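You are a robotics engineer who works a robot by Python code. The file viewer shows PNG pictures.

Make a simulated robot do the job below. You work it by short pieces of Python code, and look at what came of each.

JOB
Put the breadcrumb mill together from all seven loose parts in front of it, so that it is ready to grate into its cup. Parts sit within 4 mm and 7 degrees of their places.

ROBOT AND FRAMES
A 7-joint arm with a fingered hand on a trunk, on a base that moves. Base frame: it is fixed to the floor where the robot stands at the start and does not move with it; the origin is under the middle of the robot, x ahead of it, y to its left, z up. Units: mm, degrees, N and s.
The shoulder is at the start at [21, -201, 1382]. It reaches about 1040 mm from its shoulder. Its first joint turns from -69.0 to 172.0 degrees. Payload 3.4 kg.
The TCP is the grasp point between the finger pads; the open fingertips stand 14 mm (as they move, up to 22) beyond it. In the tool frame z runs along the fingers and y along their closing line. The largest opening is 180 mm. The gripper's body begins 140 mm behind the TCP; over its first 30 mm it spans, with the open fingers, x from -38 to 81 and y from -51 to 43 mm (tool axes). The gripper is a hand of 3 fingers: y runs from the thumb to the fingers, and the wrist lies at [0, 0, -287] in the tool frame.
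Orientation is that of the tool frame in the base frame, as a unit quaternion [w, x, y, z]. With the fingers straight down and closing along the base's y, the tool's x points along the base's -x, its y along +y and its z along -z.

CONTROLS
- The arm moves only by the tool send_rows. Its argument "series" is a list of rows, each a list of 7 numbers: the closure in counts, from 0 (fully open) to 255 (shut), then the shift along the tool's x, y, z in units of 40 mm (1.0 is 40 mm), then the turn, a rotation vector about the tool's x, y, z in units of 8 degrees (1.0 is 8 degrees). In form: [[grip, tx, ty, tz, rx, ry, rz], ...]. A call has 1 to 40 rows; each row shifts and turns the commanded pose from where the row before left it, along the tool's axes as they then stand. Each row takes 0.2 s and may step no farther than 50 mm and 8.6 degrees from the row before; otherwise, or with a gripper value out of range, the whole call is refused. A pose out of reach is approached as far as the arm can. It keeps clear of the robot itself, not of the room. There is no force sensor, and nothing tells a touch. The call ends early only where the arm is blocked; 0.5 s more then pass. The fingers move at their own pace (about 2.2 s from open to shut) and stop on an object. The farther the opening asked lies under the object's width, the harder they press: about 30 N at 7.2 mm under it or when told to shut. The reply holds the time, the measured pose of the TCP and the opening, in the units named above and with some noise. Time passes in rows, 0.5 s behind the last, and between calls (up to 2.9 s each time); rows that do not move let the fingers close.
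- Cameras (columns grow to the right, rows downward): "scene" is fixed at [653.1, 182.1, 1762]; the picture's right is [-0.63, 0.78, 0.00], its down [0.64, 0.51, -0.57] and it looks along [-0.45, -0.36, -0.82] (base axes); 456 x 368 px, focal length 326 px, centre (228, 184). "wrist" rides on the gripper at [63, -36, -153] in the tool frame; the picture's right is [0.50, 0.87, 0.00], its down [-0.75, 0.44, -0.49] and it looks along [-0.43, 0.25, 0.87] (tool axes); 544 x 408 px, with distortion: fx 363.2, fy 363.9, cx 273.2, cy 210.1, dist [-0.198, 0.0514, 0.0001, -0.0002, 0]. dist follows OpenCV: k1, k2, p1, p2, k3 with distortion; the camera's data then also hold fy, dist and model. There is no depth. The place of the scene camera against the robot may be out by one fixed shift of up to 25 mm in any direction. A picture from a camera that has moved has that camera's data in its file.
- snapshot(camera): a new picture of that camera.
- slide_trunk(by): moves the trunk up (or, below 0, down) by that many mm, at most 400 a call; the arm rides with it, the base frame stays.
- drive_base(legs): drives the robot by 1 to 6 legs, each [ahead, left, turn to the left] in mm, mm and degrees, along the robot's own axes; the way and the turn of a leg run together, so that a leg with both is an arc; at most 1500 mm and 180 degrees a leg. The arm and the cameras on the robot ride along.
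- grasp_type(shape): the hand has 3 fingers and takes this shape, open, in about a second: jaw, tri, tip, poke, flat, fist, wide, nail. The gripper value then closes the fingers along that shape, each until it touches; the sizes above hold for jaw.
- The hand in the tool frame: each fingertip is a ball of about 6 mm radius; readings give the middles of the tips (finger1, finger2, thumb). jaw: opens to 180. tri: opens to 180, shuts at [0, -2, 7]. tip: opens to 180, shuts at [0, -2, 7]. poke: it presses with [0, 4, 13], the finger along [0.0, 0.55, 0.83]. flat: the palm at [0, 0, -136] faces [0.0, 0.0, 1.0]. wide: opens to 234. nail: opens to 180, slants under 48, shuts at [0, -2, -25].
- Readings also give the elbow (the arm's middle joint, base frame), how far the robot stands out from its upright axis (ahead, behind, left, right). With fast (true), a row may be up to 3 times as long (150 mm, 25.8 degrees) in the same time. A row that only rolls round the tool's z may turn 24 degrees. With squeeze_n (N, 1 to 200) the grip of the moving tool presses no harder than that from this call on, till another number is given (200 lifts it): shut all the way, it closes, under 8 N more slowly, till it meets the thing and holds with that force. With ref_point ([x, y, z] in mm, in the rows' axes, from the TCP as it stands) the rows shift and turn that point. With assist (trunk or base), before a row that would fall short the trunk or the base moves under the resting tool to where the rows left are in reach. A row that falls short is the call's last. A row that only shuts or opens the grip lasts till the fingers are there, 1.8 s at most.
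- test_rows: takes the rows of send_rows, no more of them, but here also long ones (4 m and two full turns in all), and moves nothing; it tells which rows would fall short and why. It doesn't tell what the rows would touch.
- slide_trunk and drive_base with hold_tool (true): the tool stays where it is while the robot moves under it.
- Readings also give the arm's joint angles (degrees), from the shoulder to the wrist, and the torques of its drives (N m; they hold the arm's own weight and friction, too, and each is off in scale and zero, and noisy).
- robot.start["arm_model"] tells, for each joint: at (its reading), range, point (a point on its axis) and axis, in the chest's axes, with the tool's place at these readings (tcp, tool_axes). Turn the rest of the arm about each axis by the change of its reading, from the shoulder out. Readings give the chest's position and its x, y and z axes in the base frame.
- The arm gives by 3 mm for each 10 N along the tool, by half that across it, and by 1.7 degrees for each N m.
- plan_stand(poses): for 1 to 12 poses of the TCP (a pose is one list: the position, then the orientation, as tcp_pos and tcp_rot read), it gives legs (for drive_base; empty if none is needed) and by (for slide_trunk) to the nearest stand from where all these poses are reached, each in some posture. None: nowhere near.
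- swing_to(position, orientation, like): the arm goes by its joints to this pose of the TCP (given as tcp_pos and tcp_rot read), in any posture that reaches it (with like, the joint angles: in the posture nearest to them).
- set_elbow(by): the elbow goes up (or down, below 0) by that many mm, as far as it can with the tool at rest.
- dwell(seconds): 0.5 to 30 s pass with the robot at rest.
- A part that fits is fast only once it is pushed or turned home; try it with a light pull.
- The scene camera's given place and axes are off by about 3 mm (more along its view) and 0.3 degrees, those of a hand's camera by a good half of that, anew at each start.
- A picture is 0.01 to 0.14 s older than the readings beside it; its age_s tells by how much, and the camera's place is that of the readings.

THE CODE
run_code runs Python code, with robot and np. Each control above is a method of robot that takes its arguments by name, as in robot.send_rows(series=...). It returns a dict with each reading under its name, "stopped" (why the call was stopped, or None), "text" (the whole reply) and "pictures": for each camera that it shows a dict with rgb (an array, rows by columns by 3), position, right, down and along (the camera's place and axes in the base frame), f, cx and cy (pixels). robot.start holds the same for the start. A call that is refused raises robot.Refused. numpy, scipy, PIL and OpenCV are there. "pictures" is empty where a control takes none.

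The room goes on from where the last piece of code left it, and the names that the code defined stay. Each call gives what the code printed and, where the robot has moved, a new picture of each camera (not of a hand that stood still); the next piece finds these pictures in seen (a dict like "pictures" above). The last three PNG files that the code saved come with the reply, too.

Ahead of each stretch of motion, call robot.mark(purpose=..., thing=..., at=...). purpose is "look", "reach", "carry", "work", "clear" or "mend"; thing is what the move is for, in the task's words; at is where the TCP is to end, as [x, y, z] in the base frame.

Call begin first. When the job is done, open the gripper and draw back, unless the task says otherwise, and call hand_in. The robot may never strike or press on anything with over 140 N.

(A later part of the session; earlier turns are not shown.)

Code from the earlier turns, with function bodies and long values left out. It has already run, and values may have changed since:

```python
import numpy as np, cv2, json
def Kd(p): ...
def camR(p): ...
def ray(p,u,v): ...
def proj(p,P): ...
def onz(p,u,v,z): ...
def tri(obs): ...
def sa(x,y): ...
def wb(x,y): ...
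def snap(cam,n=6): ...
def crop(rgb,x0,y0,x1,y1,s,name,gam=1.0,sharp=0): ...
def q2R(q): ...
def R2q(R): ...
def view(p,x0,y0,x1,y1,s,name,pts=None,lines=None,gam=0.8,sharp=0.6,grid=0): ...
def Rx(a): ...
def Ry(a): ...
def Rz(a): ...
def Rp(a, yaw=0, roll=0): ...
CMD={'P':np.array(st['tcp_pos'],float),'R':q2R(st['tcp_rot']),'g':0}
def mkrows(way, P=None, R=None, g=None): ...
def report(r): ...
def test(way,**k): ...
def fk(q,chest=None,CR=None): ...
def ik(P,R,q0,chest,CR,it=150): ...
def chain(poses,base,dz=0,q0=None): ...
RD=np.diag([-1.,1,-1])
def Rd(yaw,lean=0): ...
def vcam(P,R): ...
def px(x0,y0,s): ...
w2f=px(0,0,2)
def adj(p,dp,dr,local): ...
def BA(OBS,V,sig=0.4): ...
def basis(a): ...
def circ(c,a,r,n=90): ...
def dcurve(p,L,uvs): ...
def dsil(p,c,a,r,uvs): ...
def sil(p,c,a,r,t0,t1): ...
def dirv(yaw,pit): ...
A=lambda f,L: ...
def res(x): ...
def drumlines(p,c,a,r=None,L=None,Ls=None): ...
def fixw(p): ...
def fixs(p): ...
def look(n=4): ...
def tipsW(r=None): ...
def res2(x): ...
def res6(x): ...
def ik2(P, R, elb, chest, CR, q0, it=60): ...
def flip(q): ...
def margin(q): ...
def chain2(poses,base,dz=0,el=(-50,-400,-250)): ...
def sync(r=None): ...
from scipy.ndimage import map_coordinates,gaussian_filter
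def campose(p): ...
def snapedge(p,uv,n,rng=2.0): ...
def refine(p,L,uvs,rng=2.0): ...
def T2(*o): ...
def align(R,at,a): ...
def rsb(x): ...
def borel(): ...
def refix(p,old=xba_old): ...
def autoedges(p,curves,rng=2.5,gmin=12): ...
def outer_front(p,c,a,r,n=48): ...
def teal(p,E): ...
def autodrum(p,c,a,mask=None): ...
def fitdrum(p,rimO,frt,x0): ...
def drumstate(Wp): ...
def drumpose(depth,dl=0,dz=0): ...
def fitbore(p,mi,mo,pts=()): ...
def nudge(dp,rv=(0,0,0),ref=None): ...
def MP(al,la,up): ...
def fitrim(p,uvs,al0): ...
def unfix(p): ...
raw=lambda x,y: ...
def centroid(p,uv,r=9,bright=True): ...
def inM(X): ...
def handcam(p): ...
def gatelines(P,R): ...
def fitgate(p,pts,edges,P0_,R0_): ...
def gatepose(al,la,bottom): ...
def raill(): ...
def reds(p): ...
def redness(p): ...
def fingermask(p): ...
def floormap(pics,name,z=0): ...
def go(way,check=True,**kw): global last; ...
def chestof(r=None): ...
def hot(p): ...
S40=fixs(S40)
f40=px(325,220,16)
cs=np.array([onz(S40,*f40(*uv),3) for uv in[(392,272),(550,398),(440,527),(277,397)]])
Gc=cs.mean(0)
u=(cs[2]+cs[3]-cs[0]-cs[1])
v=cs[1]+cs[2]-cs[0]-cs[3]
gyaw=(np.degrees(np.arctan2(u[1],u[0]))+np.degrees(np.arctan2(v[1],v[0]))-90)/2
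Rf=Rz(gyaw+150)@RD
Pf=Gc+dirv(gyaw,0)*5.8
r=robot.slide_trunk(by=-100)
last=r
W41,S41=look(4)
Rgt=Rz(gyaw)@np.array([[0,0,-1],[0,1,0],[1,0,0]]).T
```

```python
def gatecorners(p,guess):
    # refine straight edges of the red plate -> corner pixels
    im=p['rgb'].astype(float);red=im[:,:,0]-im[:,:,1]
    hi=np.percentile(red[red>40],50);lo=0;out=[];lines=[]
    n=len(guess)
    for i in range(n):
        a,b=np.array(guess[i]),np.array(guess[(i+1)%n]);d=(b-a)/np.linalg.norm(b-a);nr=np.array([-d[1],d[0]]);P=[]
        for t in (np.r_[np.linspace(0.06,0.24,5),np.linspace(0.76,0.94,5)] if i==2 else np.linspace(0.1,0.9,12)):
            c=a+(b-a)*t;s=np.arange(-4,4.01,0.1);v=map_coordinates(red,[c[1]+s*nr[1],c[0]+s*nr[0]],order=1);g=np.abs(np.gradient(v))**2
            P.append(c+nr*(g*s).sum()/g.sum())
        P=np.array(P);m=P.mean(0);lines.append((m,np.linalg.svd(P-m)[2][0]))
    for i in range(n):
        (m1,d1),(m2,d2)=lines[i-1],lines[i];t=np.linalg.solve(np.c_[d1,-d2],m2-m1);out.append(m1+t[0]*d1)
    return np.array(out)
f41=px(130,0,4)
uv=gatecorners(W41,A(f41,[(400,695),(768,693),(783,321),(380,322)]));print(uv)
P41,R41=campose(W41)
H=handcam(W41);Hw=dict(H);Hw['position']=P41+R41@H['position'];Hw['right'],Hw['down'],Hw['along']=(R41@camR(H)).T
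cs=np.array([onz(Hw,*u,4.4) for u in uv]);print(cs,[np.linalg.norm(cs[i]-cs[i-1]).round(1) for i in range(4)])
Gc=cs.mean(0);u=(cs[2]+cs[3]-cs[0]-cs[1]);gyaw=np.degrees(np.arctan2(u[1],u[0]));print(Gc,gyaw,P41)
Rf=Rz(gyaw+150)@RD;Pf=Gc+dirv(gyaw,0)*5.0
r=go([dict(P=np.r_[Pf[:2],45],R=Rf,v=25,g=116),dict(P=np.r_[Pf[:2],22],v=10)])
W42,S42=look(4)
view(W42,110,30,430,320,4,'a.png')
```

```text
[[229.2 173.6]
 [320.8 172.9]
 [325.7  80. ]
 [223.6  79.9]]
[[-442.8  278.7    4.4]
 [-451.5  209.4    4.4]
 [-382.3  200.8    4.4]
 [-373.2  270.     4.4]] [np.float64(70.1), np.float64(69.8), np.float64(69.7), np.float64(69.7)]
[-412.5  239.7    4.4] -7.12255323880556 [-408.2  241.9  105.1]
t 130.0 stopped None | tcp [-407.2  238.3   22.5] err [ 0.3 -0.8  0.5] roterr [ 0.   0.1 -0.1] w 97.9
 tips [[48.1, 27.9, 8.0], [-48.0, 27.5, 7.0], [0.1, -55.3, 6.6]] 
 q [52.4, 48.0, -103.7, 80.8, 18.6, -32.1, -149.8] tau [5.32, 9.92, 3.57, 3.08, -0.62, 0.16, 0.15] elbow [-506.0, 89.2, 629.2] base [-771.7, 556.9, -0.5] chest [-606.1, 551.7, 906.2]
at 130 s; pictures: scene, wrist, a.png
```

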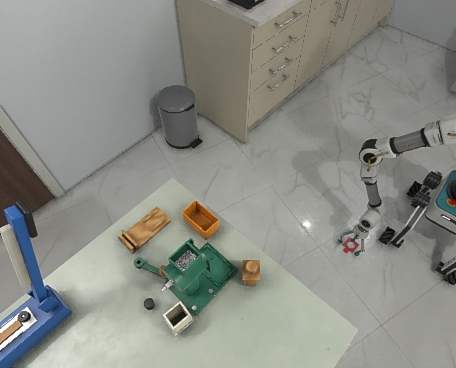

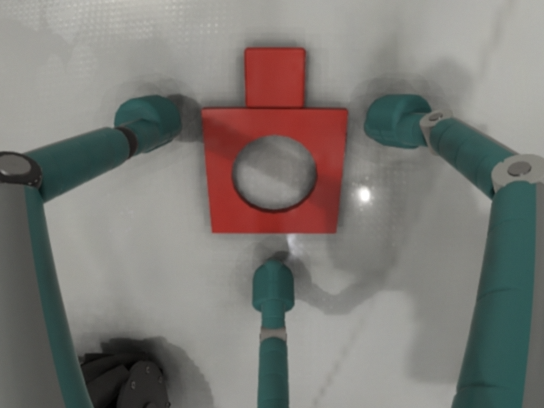

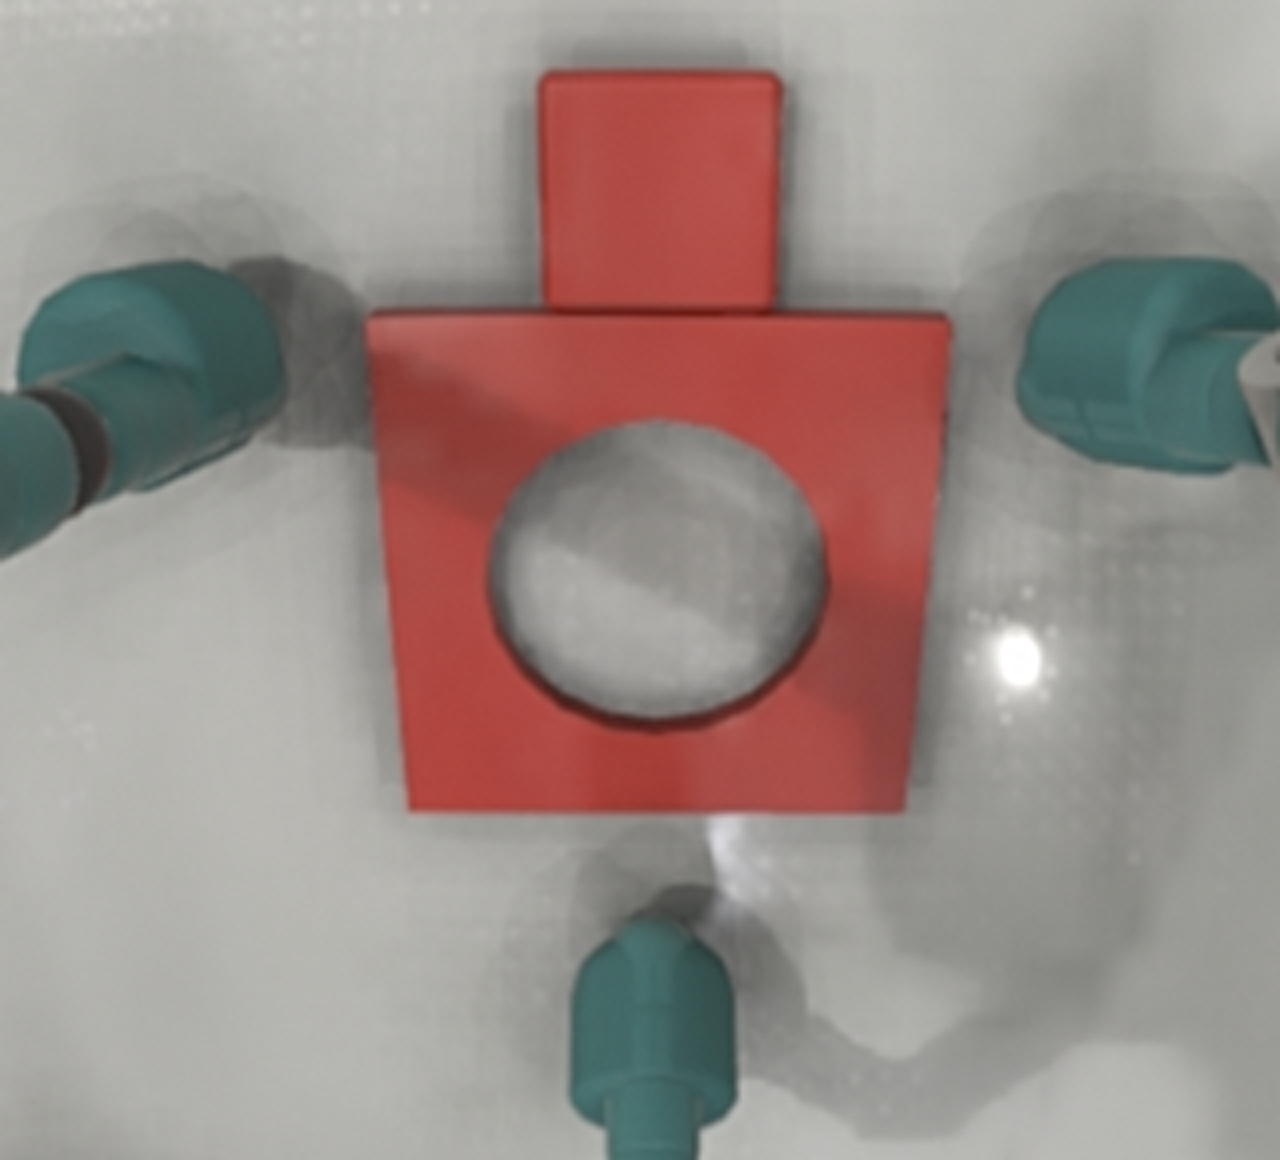

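```python
f42=px(110,30,4)
def worldHC(p):
    P,R=campose(p);H=handcam(p);H['position']=P+R@H['position'];H['right'],H['down'],H['along']=(R@camR(handcam(p))).T;return H,P,R
uv=gatecorners(W42,A(f42,[(410,812),(905,812),(951,315),(368,315)]))
Hw,P42,R42=worldHC(W42)
cs=np.array([onz(Hw,*u,4.4) for u in uv]);print(cs,[np.linalg.norm(cs[i]-cs[i-1]).round(1) for i in range(4)],P42)
print('centre in hand',Rz(-gyaw)@(cs.mean(0)-P42))
```

```text
[[-442.1  277.5    4.4]
 [-451.3  207.9    4.4]
 [-381.4  199.     4.4]
 [-372.2  268.5    4.4]] [np.float64(70.4), np.float64(70.2), np.float64(70.4), np.float64(70.1)] [-408.2  239.1   22.3]
centre in hand [ -3.4  -1.3 -17.9]
at 130 s; pictures: none, as the robot has not moved
```

```python
d=Rz(gyaw)@np.array([1.5,-1.0,0])
r=go([dict(nudge(d+[0,0,-5]),n=2,g=128),dict(P=CMD['P']+d+[0,0,-10],n=3)])
W43,S43=look(4)
uv=gatecorners(W43,proj(worldHC(W43)[0],cs))
Hw,P43,R43=worldHC(W43)
c3=np.array([onz(Hw,*u,4.4) for u in uv]);print([np.linalg.norm(c3[i]-c3[i-1]).round(1) for i in range(4)],P43,Rz(-gyaw)@(c3.mean(0)-P43))
view(W43,110,30,430,320,4,'a.png')
```

```text
t 131.5 stopped None | tcp [-406.1  239.2   14.1] err [0.  1.3 2.1] roterr [-0.2  0.2 -0.1] w 88.0
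 tips [[41.9, 25.4, 7.3], [-43.8, 26.3, 7.0], [-0.5, -51.5, 7.1]] 
 q [52.4, 46.6, -104.0, 78.4, 19.5, -31.2, -150.3] tau [5.05, 8.58, 2.56, 1.93, -0.29, 0.16, 0.1] elbow [-500.6, 95.4, 625.6] base [-771.7, 556.9, -0.5] chest [-607.4, 551.7, 906.0]
[np.float64(70.8), np.float64(70.3), np.float64(70.6), np.float64(70.2)] [-406.3  239.4   14.3] [-5.1 -0.7 -9.9]
at 132 s; pictures: scene, wrist, a.png
```

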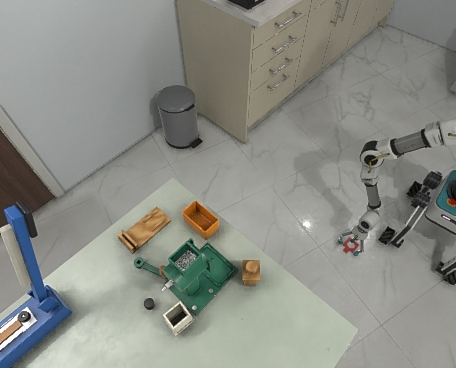

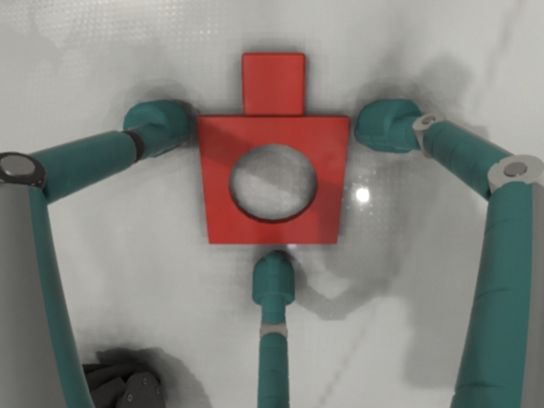

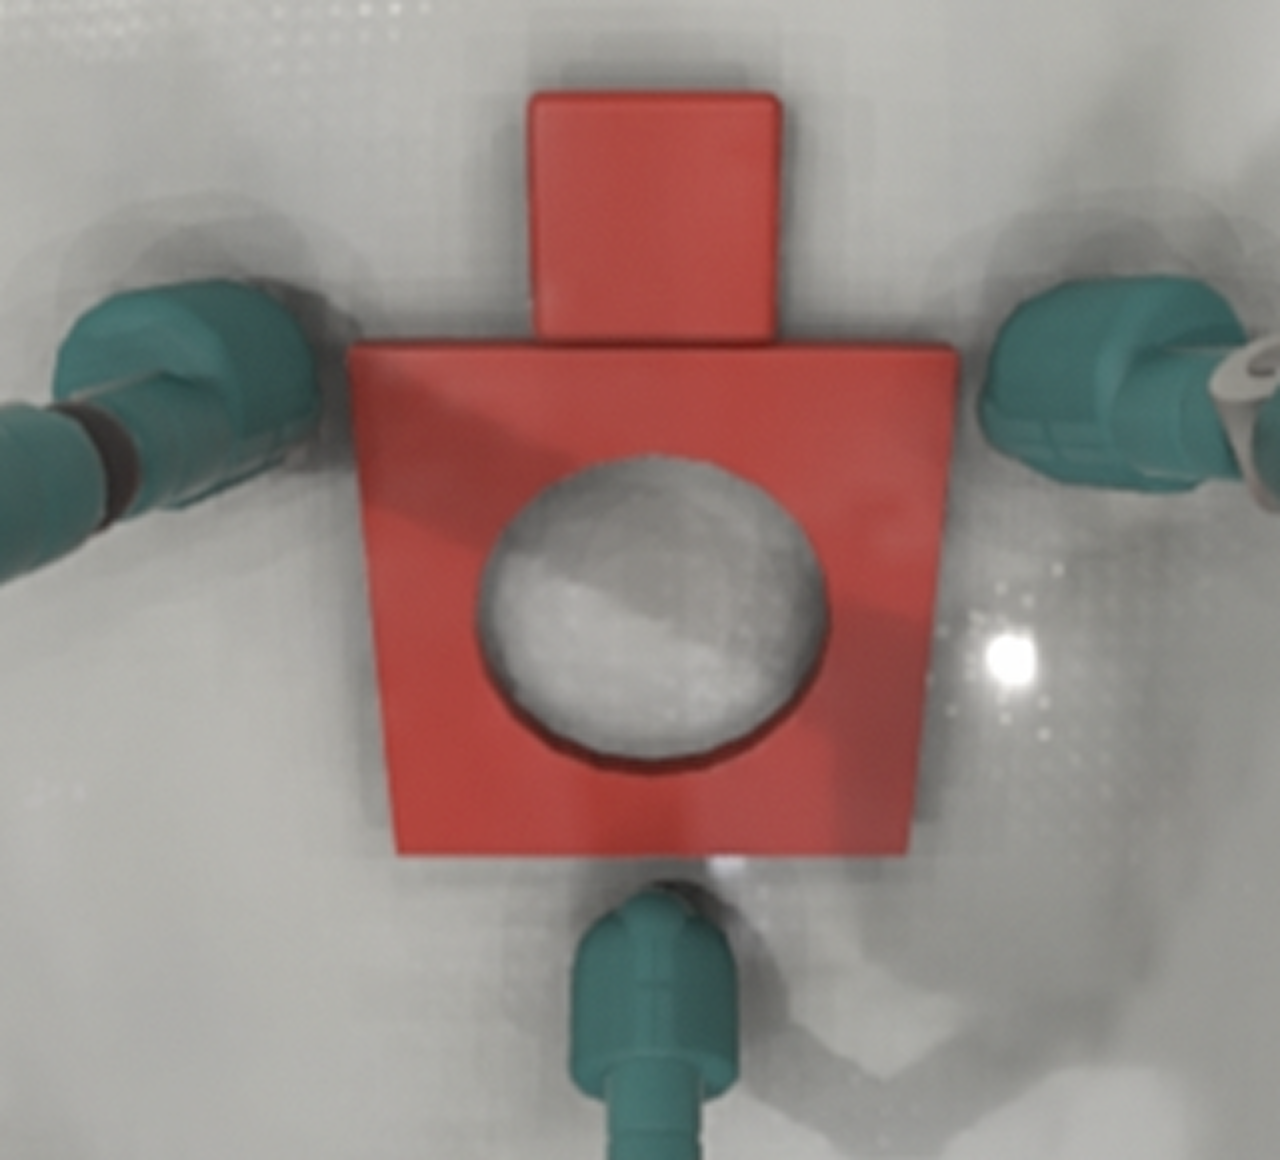

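```python
r=go([dict(nudge(np.array([0,0,-2.0])),n=1),dict(g=160,n=1),dict(n=3)],squeeze_n=10)
W44,S44=look(2)
r=go([dict(nudge(np.array([0,0,16.0])),v=4)])
W45,S45=look(4)
view(W44,150,30,400,280,4,'a.png');view(W45,150,30,400,280,4,'b.png')
for p in(W44,W45):
    Hw,P_,R_=worldHC(p);uv=gatecorners(p,uv);c3=np.array([onz(Hw,*u,P_[2]-9.9) for u in uv]);print([np.linalg.norm(c3[i]-c3[i-1]).round(1) for i in range(4)],uv.round(1).tolist())
```

```text
t 133.2 stopped None | tcp [-406.1  237.    13.7] err [ 0.  -0.9  3.7] roterr [-0.  -0.   0.3] w 76.6
 tips [[41.6, 25.0, 6.1], [-39.8, 22.3, 5.9], [0.2, -41.8, 7.3]] 
 q [52.5, 46.7, -104.2, 78.2, 19.6, -30.6, -150.7] tau [5.23, 7.72, 2.38, 1.48, -0.2, 0.5, 0.12] elbow [-502.3, 94.9, 627.8] base [-771.8, 556.9, -0.5] chest [-607.7, 552.2, 905.9]
t 134.7 stopped None | tcp [-406.8  236.9   25.3] err [-0.7 -1.  -0.7] roterr [-0.  -0.   0.4] w 61.5
 tips [[31.1, 18.3, 6.6], [-31.0, 17.9, 6.9], [0.1, -38.2, 6.4]] 
 q [52.9, 48.6, -104.1, 81.5, 18.7, -31.9, -150.2] tau [6.09, 11.51, 3.29, 3.5, -0.44, 0.04, 0.08] elbow [-504.2, 85.1, 634.5] base [-771.7, 556.9, -0.5] chest [-605.7, 551.8, 905.8]
[np.float64(71.5), np.float64(68.1), np.float64(71.0), np.float64(70.7)] [[212.6, 246.6], [336.4, 246.1], [352.4, 118.8], [197.8, 118.1]]
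[np.float64(71.6), np.float64(69.4), np.float64(70.8), np.float64(72.1)] [[209.4, 246.6], [335.8, 245.7], [354.5, 118.5], [197.0, 117.7]]
at 135 s; pictures: scene, wrist, a.png, b.png
```

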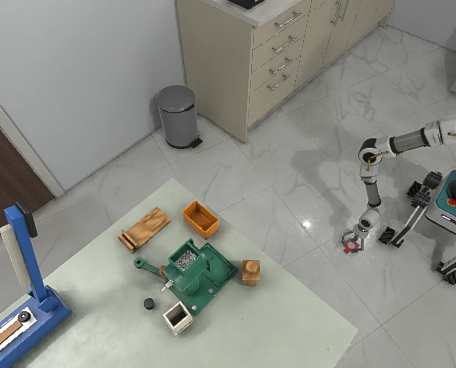

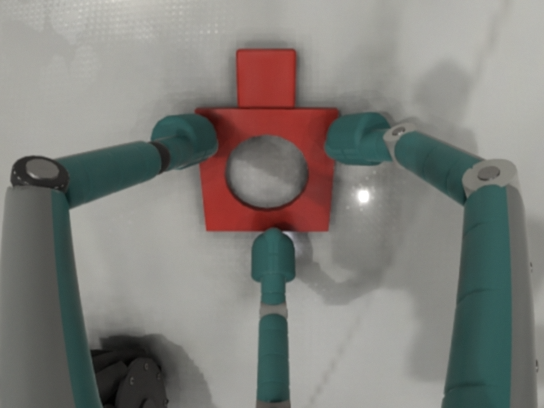

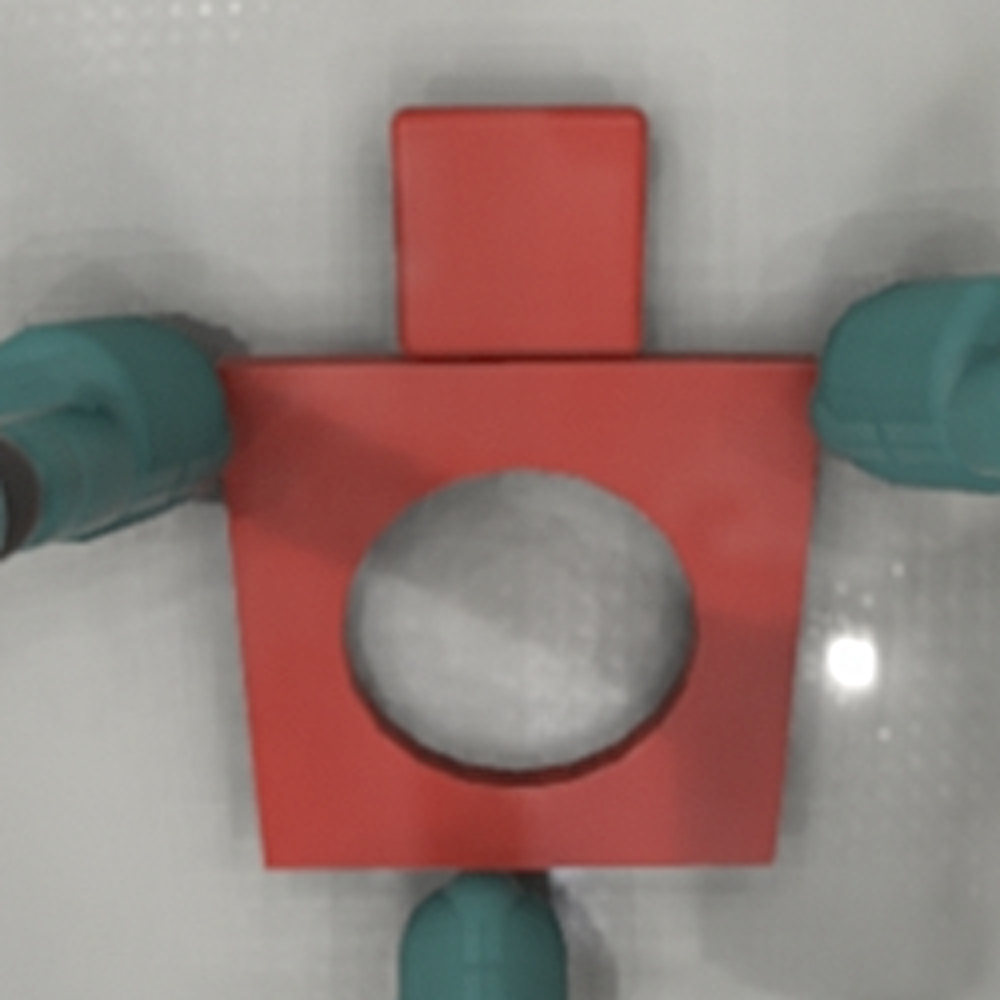

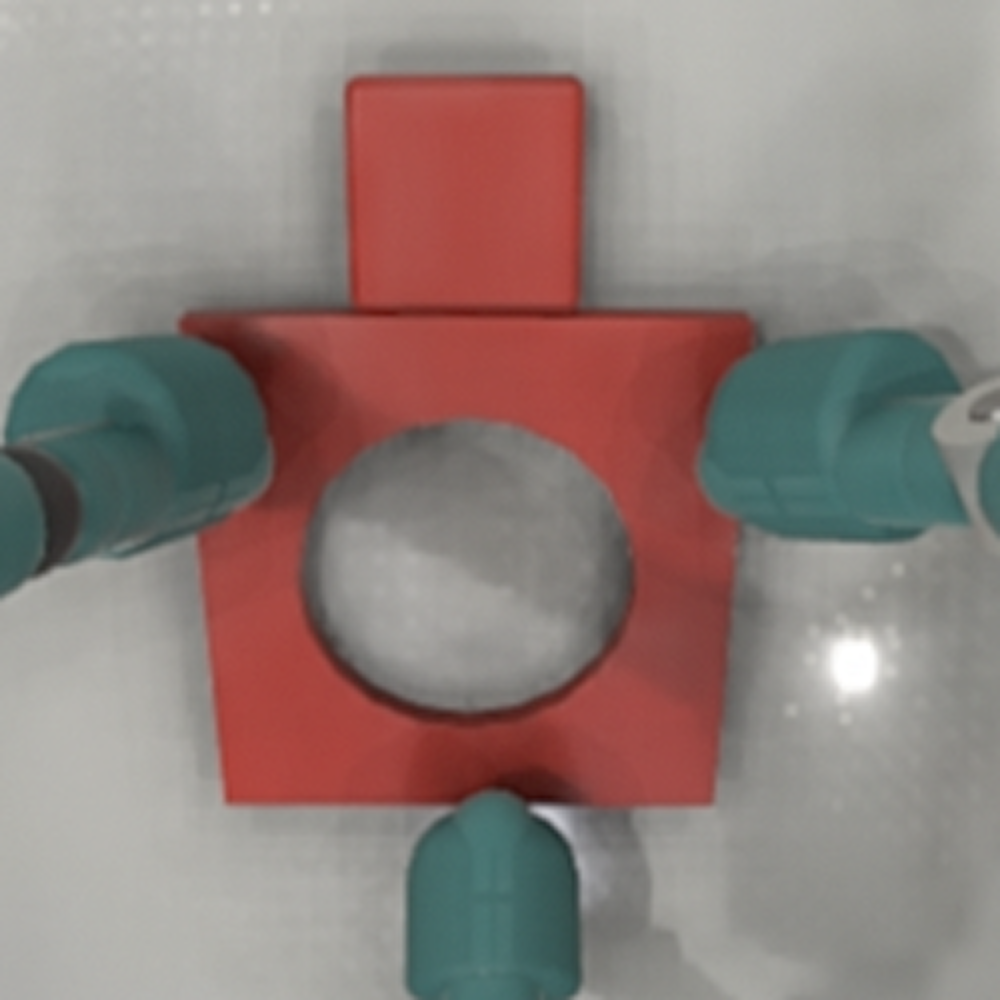

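```python
Gc=c3.mean(0)
r=go([dict(nudge(dirv(gyaw,0)*32+[0,0,25]),v=20)])
r=robot.grasp_type(shape='nail');last=r;CMD['g']=0;report(r)
r=go([dict(g=192,n=1)])
W46,S46=look(4)
view(W46,0,0,544,408,2,'a.png',pts=tipsW())
view(S46,325,205,385,265,16,'b.png')
```

```text
t 135.8 stopped None | tcp [-375.4  234.1   52.1] err [-1.   0.1  1.1] roterr [-0.  -0.   0.4] w 66.8
 tips [[34.0, 19.6, 6.7], [-34.3, 20.1, 7.3], [-0.1, -39.7, 6.6]] 
 q [57.9, 50.8, -105.6, 86.0, 23.7, -34.3, -153.5] tau [7.23, 11.37, 3.65, 4.13, -0.46, 0.0, 0.12] elbow [-487.6, 75.4, 655.3] base [-771.7, 556.9, -0.5] chest [-605.7, 551.8, 905.8]
t 136.7 stopped None | tcp [-375.2  234.    52.2] err [-0.8  0.   1.2] roterr [-0.  -0.   0.4] w 177.5
 tips [[81.8, 47.4, 7.8], [-81.8, 47.9, 8.1], [0.8, -94.5, 6.6]] 
 q [57.9, 50.8, -105.6, 86.0, 23.8, -34.3, -153.5] tau [6.93, 10.66, 3.52, 3.42, -0.53, 0.04, 0.14] elbow [-487.6, 75.4, 655.3] base [-771.7, 556.9, -0.4] chest [-605.6, 551.7, 905.8]
t 139.1 stopped None | tcp [-375.3  234.    52.1] err [-0.9  0.   1.1] roterr [-0.  -0.   0.4] w 43.9
 tips [[23.4, 14.2, -24.4], [-25.2, 14.7, -23.7], [-0.2, -29.1, -24.7]] 
 q [57.9, 50.8, -105.6, 86.0, 23.8, -34.3, -153.5] tau [6.73, 10.25, 4.02, 3.21, -0.59, 0.03, 0.06] elbow [-487.6, 75.4, 655.3] base [-771.7, 556.9, -0.5] chest [-605.6, 551.7, 905.8]
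at 139 s; pictures: scene, wrist, a.png, b.png
```

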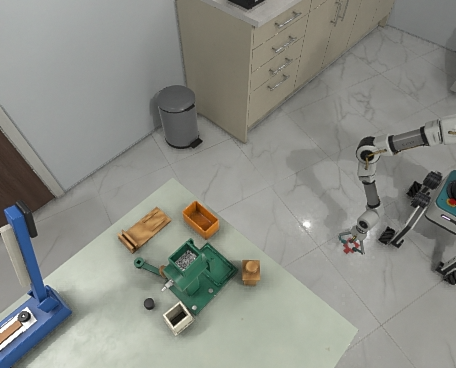

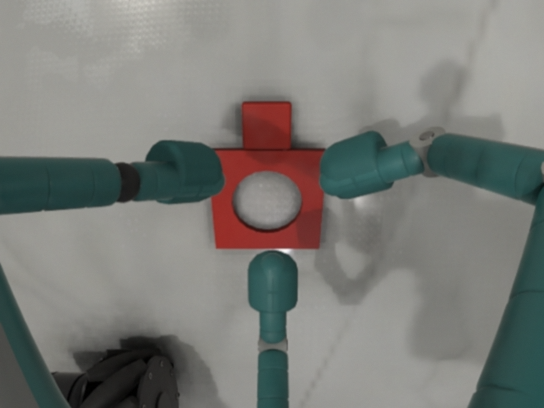

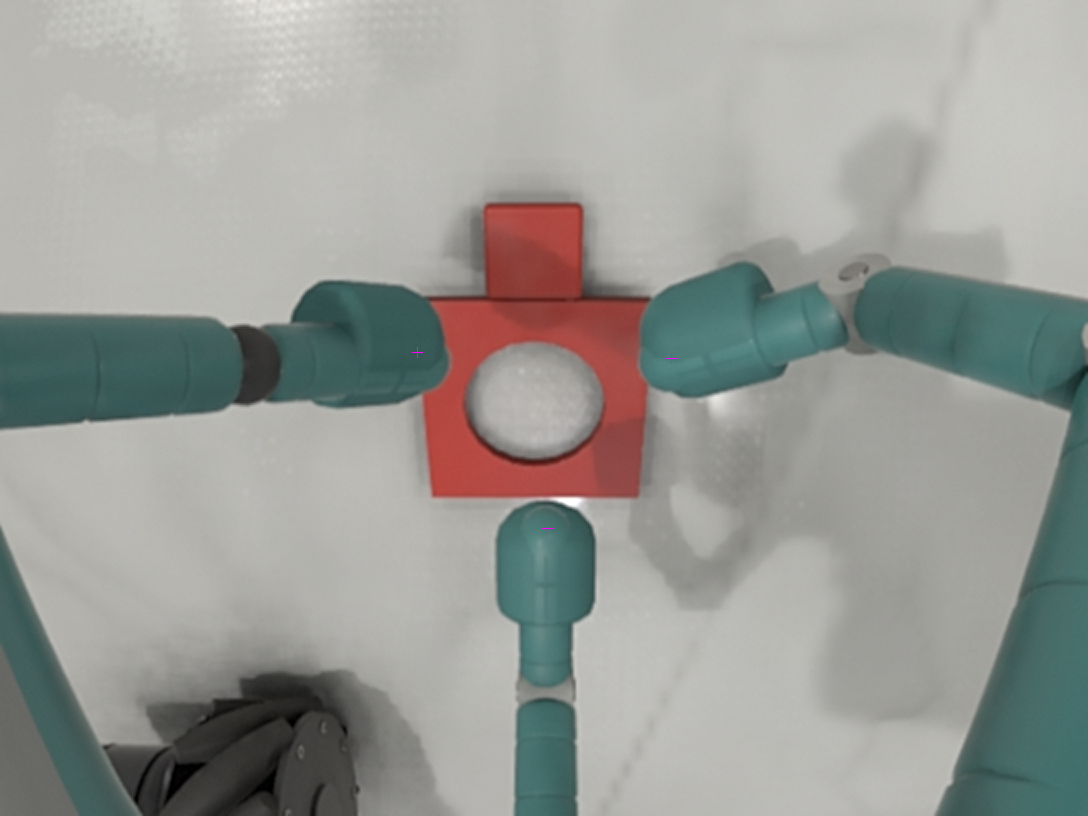

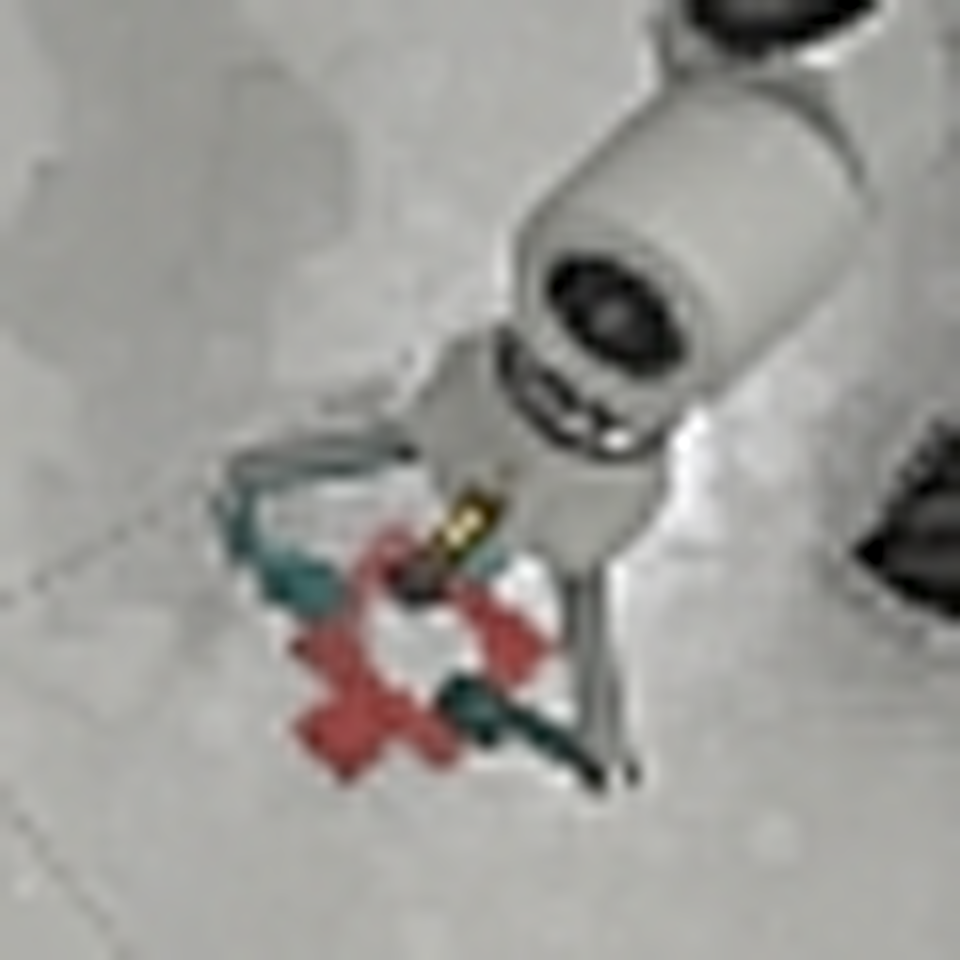

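```python
Hw,P46,R46=worldHC(W46)
tabc=np.array([onz(Hw,*w2f(*uv),6.5) for uv in[(485,204),(583,204)]]);botc=np.array([onz(Hw,*w2f(*uv),6.5) for uv in[(431,497),(639,497)]])
print(tabc,botc,np.linalg.norm(botc[1]-botc[0]),np.linalg.norm(tabc.mean(0)-botc.mean(0)))
u=tabc.mean(0)-botc.mean(0);gyaw=np.degrees(np.arctan2(u[1],u[0]));Gc=botc.mean(0)+dirv(gyaw,0)*34.5;print(Gc,gyaw)
Rf=Rz(gyaw+150)@RD;Pf=Gc+dirv(gyaw,0)*37
off=CMD['P']-P46;print(off)
r=go([dict(P=np.r_[Pf[:2]+off[:2]*0.5,15],R=Rf,v=20),dict(P=np.r_[Pf[:2]+off[:2]*0.5,-8],v=10)])
W47,S47=look(4)
view(W47,130,70,420,340,4,'a.png',pts=tipsW())
```

```text
[[-346.5  246.8    6.5]
 [-349.6  220.3    6.5]] [[-440.9  279.7    6.5]
 [-448.7  210.2    6.5]] 69.94451681303356 97.4019282499508
[-410.5  240.9    6.5] -6.722790579836575
[ 1.9 -0.  -1.5]
t 140.6 stopped None | tcp [-373.9  236.8   -8.1] err [-1.1  0.2 -0.1] roterr [ 0.1  0.1 -0. ] w 43.8
 tips [[23.4, 14.2, -24.4], [-25.2, 14.7, -23.7], [-0.2, -29.1, -24.7]] 
 q [55.2, 42.0, -106.1, 70.4, 26.2, -27.3, -155.0] tau [6.92, 8.6, 3.48, 2.09, -0.52, 0.06, 0.16] elbow [-487.8, 121.1, 611.1] base [-771.7, 556.9, -0.5] chest [-605.6, 551.9, 905.8]
at 141 s; pictures: scene, wrist, a.png
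```

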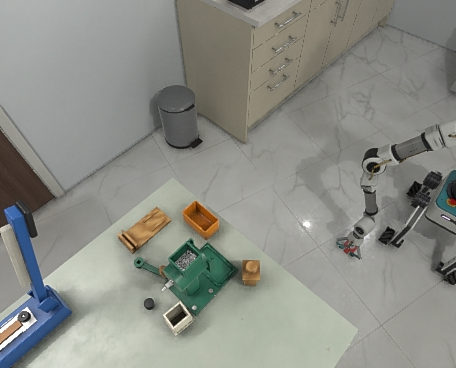

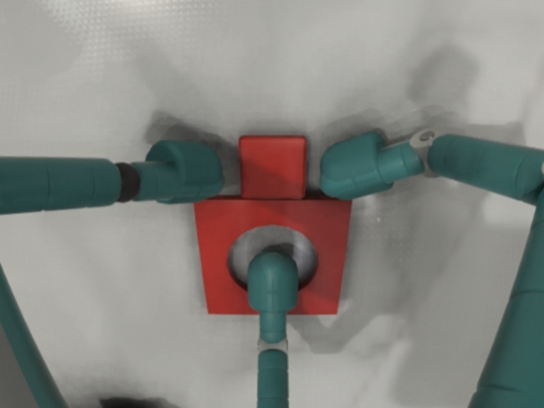

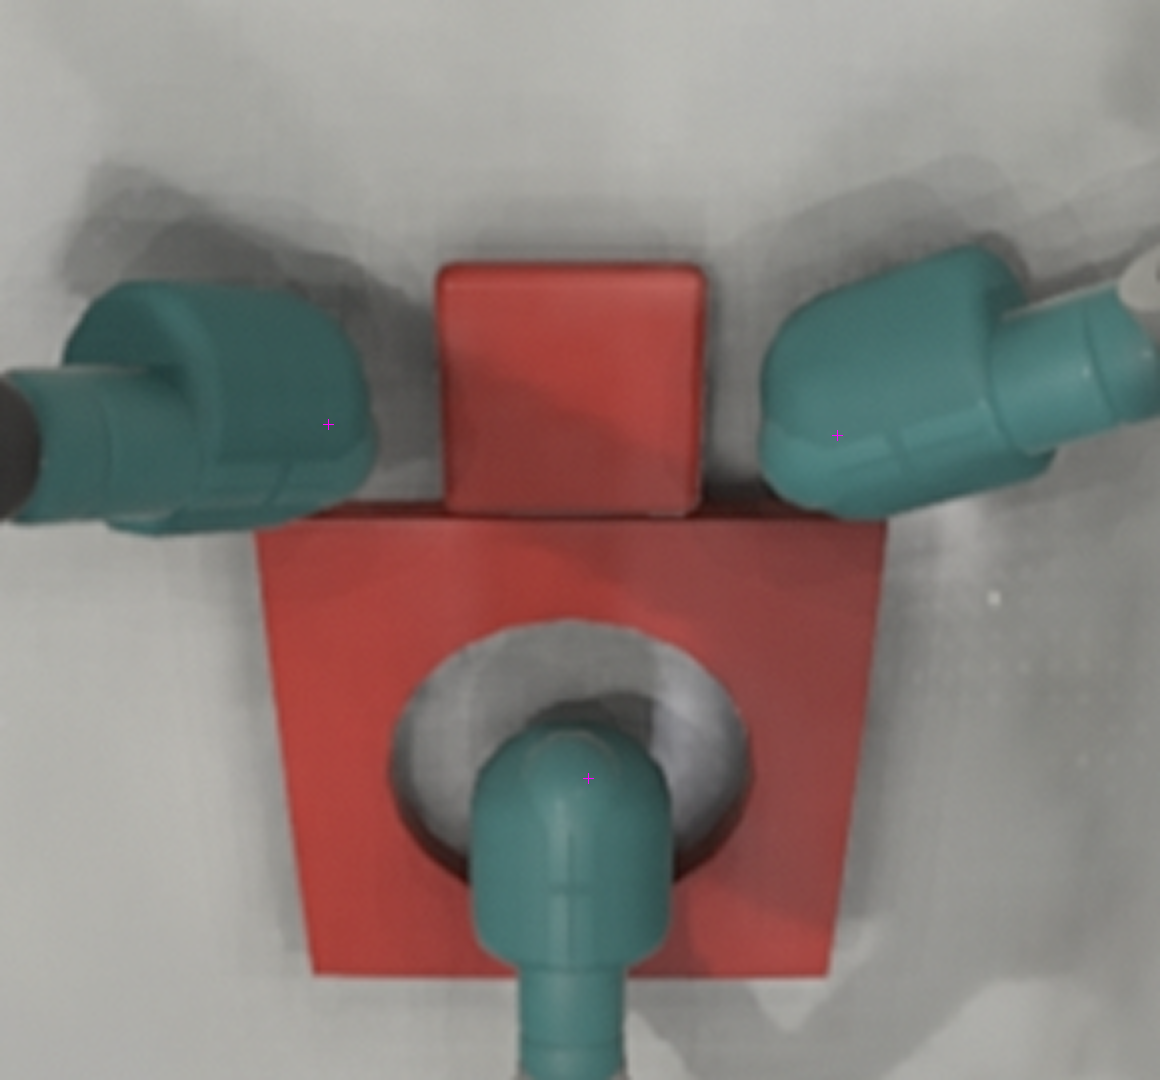

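```python
r=go([dict(nudge(np.array([0,0,-6.0])),n=2)])
W48,_=look(2);view(W48,130,70,420,340,4,'a.png')
if np.mean([t[2] for t in r['fingertips']])>-25.2 and r['tcp_pos'][2]-CMD['P'][2]<2.0:
    r=go([dict(nudge(np.array([0,0,-4.5])),n=2)])
    W48,_=look(2);view(W48,130,70,420,340,4,'b.png')
```

```text
t 141.4 stopped None | tcp [-371.6  235.4  -14.5] err [ 1.2 -1.2 -0.5] roterr [ 0.  0. -0.] w 43.8
 tips [[23.4, 14.2, -24.4], [-25.2, 14.7, -23.7], [-0.2, -29.1, -24.7]] 
 q [56.4, 41.2, -108.2, 69.0, 26.2, -26.0, -153.5] tau [7.7, 8.87, 3.07, 1.96, -0.4, 0.11, 0.19] elbow [-477.3, 123.5, 607.8] base [-771.7, 556.9, -0.5] chest [-604.8, 552.1, 903.9]
t 142.4 stopped None | tcp [-373.7  237.   -18.2] err [-0.9  0.4  0.3] roterr [ 0.3 -0.1 -0. ] w 44.6
 tips [[24.6, 13.7, -25.1], [-24.8, 13.8, -25.3], [-0.2, -29.1, -24.7]] 
 q [56.2, 40.7, -108.3, 68.0, 26.2, -25.3, -153.6] tau [5.68, 8.94, 2.73, 1.15, -0.25, -0.08, 0.12] elbow [-477.3, 125.1, 603.7] base [-771.7, 556.9, -0.5] chest [-605.1, 552.5, 904.1]
at 142 s; pictures: scene, wrist, a.png, b.png
```

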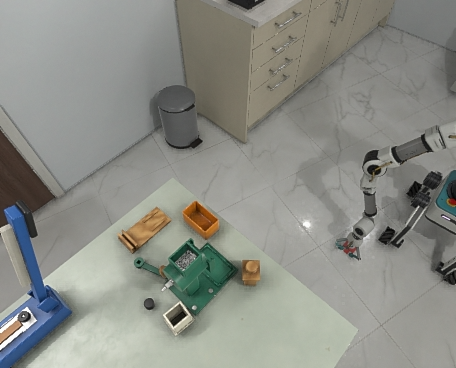

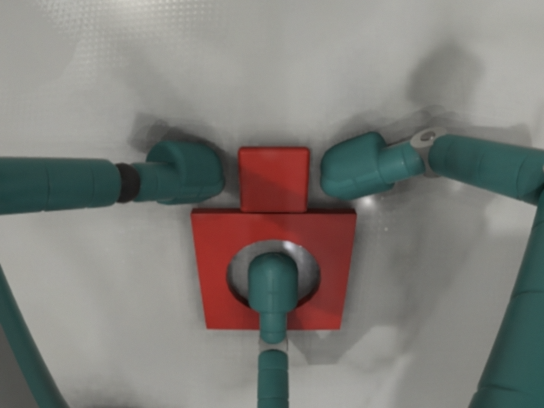

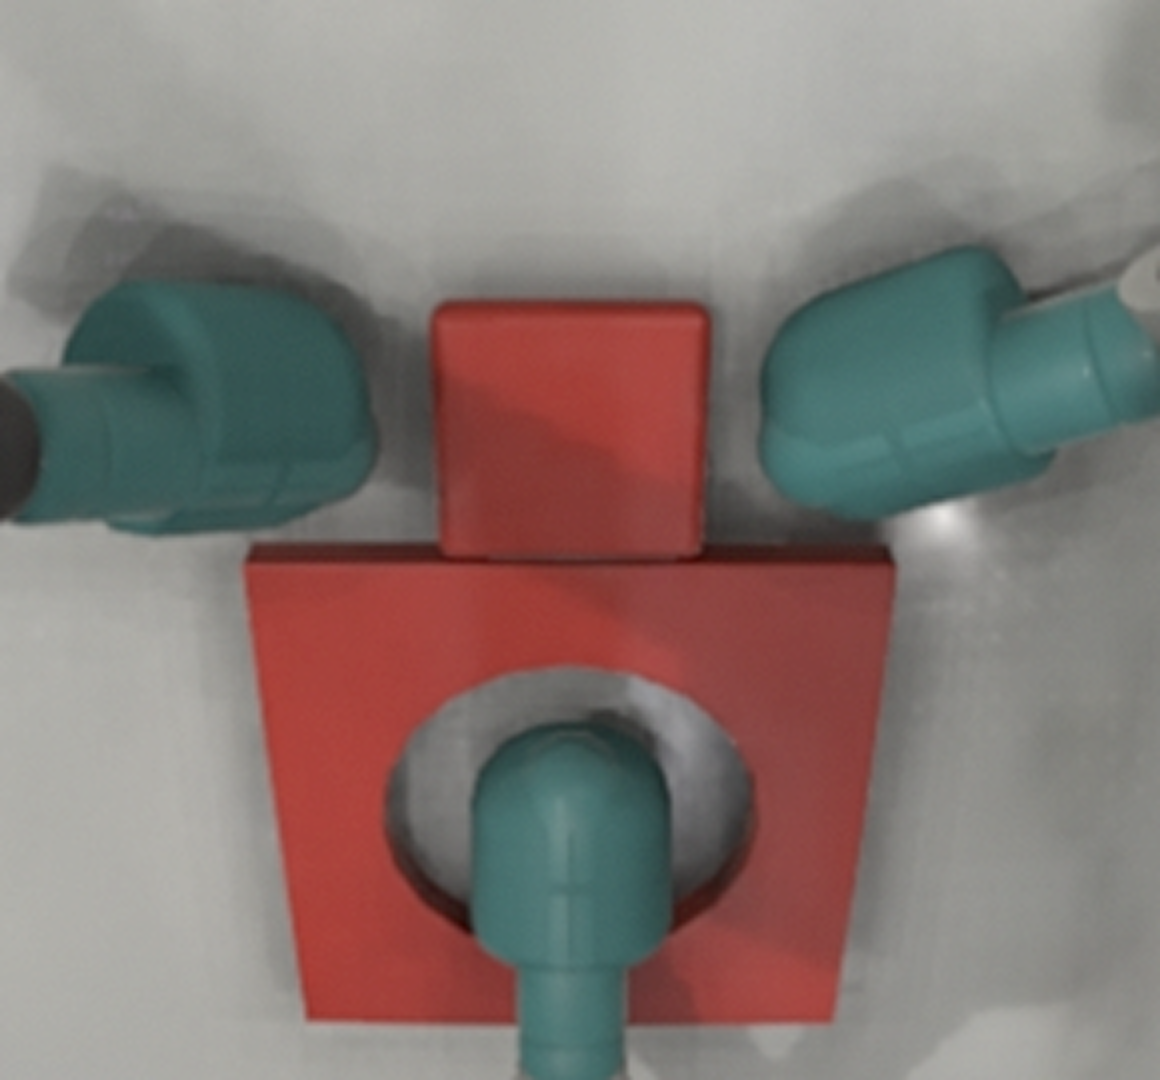

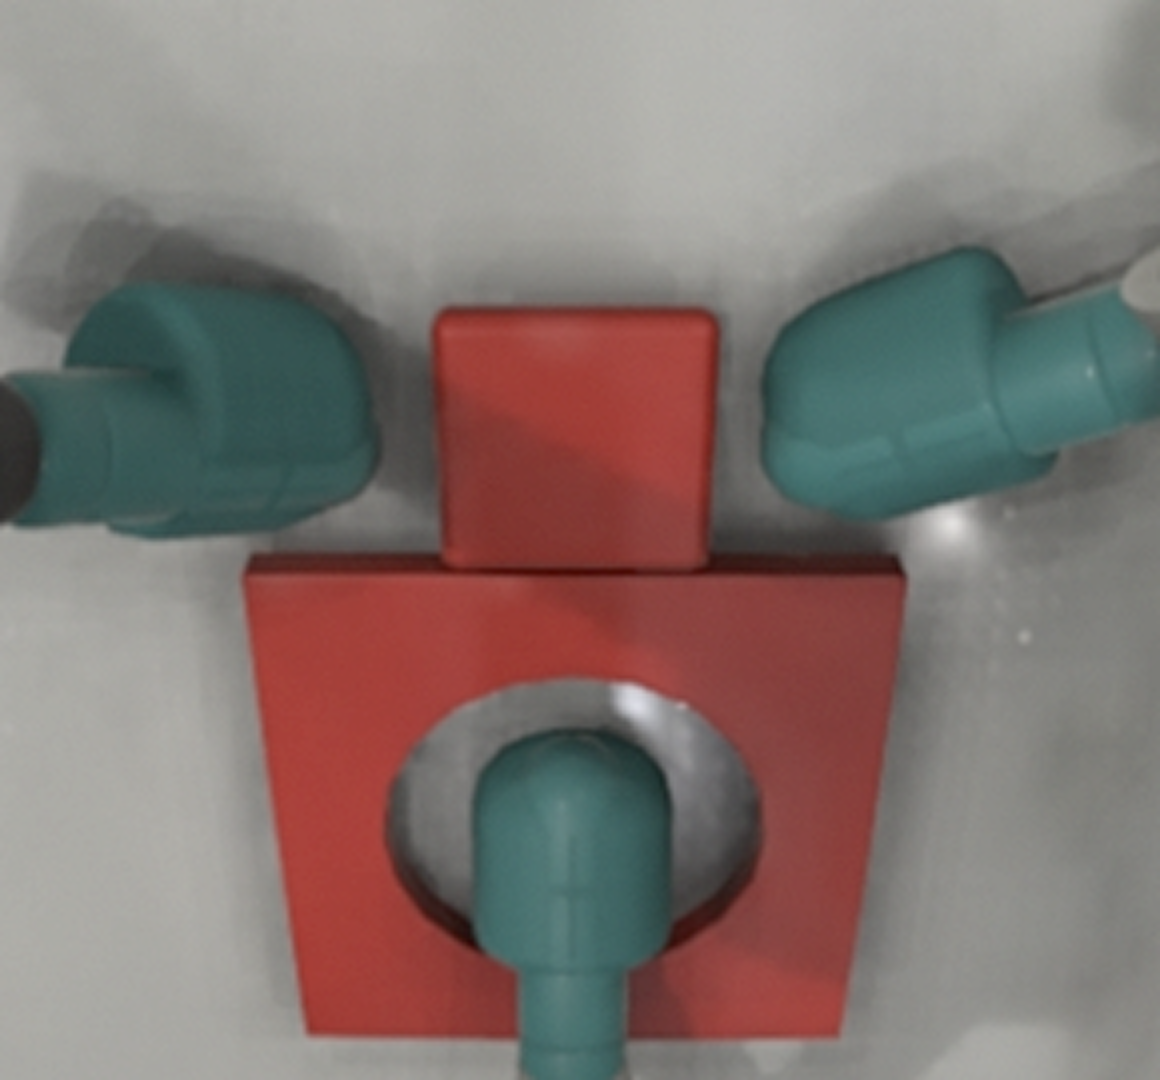

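```python
import inspect
print(CMD)
print({k:v for k,v in last.items() if k not in ('pictures','text')})
w,s=look(1)
view(w,0,0,544,408,2,'w.png')
```

```text
{'P': array([-372.8,  236.6,  -18.5]), 'R': array([[ 0.8, -0.6, -0. ],
       [-0.6, -0.8, -0. ],
       [ 0. , -0. , -1. ]]), 'g': 192}
{'stopped': None, 'time': 142.4, 'tcp_pos': [-373.7, 237.0, -18.2], 'tcp_rot': [-0.003, 0.949, -0.315, 0.0], 'width': 44.6, 'shape': 'nail', 'fingertips': [[24.6, 13.7, -25.1], [-24.8, 13.8, -25.3], [-0.2, -29.1, -24.7]], 'joint angles': [56.2, 40.7, -108.3, 68.0, 26.2, -25.3, -153.6], 'joint torques': [5.68, 8.94, 2.73, 1.15, -0.25, -0.08, 0.12], 'elbow': [-477.3, 125.1, 603.7], "joints allow a turn about the tool's z of": [360.0, -70.0], 'trunk travel left (down, up)': [-11.0, 532.0], 'robot x, y, heading': [-771.7, 556.9, -0.5], 'stands out': [611.0, 276.0, 269.0, 510.0], 'chest position': [-605.1, 552.5, 904.1], 'chest axes': [[0.8421, -0.0014, -0.5393], [0.0044, 1.0, 0.0043], [0.5393, -0.0059, 0.8421]]}
at 142 s; pictures: w.png
```

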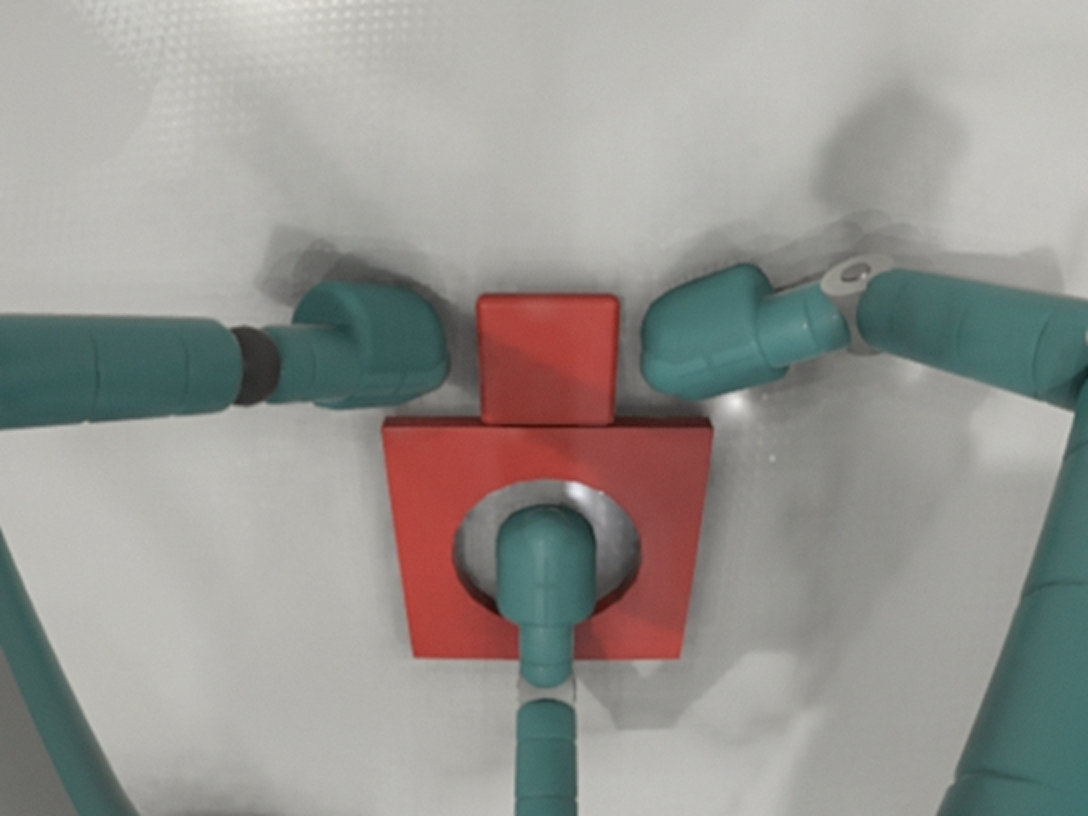

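```python
robot.mark(purpose='mend',thing='red gate',at=[-373,237,0])
P=CMD['P'].copy();P[2]=-20
r=go([dict(P=P,R=CMD['R'],g=192,n=1),dict(P=P,R=CMD['R'],g=236,n=1),dict(P=P,R=CMD['R'],g=236,n=5)],squeeze_n=5)
w,s=look(1)
view(w,120,100,420,340,3,'w.png')
```

```text
t 143.9 stopped None | tcp [-372.2  238.8  -19.4] err [0.6 2.2 0.6] roterr [ 0.4 -0.1  0.1] w 32.5
 tips [[18.1, 10.8, -26.1], [-17.2, 9.8, -25.7], [-0.3, -22.1, -25.4]] 
 q [56.1, 40.4, -108.3, 67.6, 26.3, -25.1, -153.6] tau [4.46, 9.77, 1.33, 0.49, -0.02, -0.73, 0.13] elbow [-478.4, 127.3, 603.4] base [-771.7, 556.9, -0.5] chest [-605.8, 552.0, 905.0]
at 144 s; pictures: scene, wrist, w.png
```

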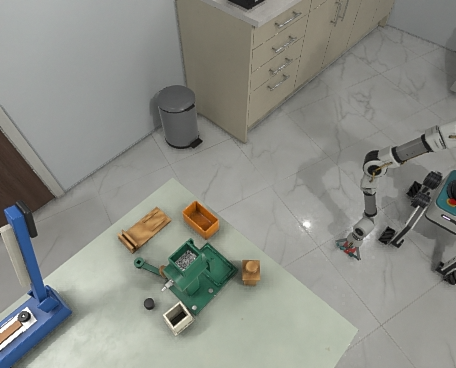

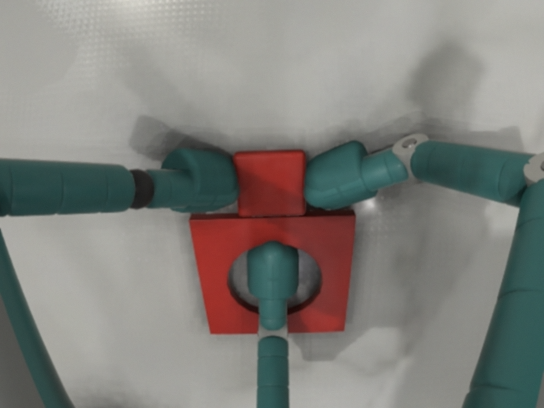

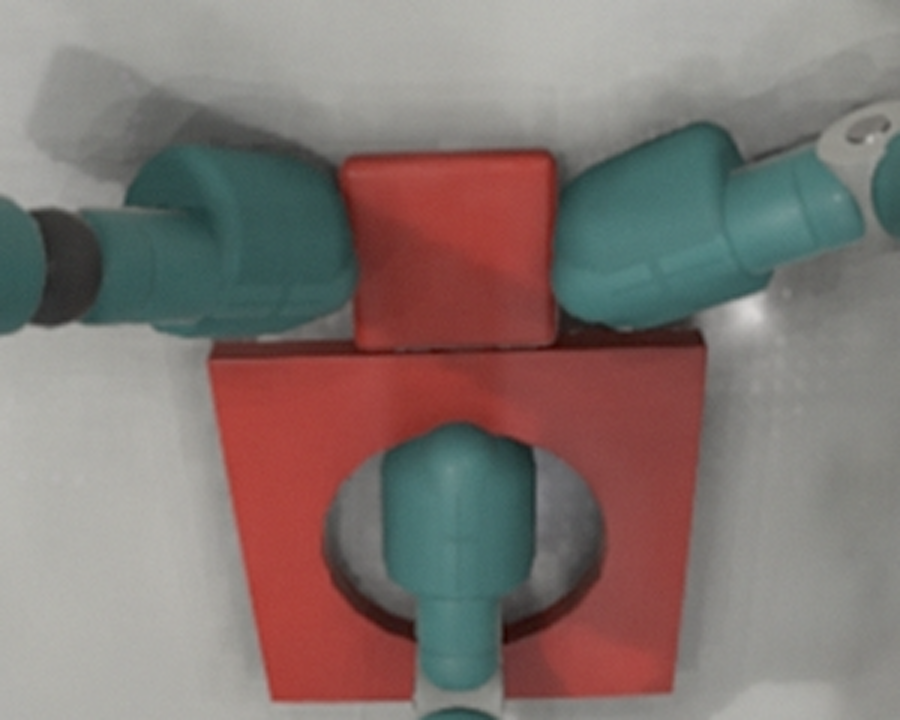

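```python
wb=w
P=CMD['P'].copy();P[2]=4
r=go([dict(P=P,R=CMD['R'],g=236,n=3)])
w,s=look(1)
view(w,120,100,420,340,3,'w.png')
```

```text
t 145.2 stopped None | tcp [-373.3  236.8    2.5] err [-0.5  0.2 -1.5] roterr [ 0.2 -0.1  0.1] w 27.9
 tips [[17.0, 9.4, -25.3], [-15.3, 7.7, -25.5], [0.0, -21.0, -25.6]] 
 q [57.2, 44.0, -108.1, 74.2, 24.7, -28.3, -152.4] tau [7.7, 9.96, 2.92, 2.49, -0.36, -0.01, 0.13] elbow [-480.9, 110.0, 619.1] base [-771.7, 556.9, -0.5] chest [-604.8, 551.9, 903.6]
at 145 s; pictures: scene, wrist, w.png
```

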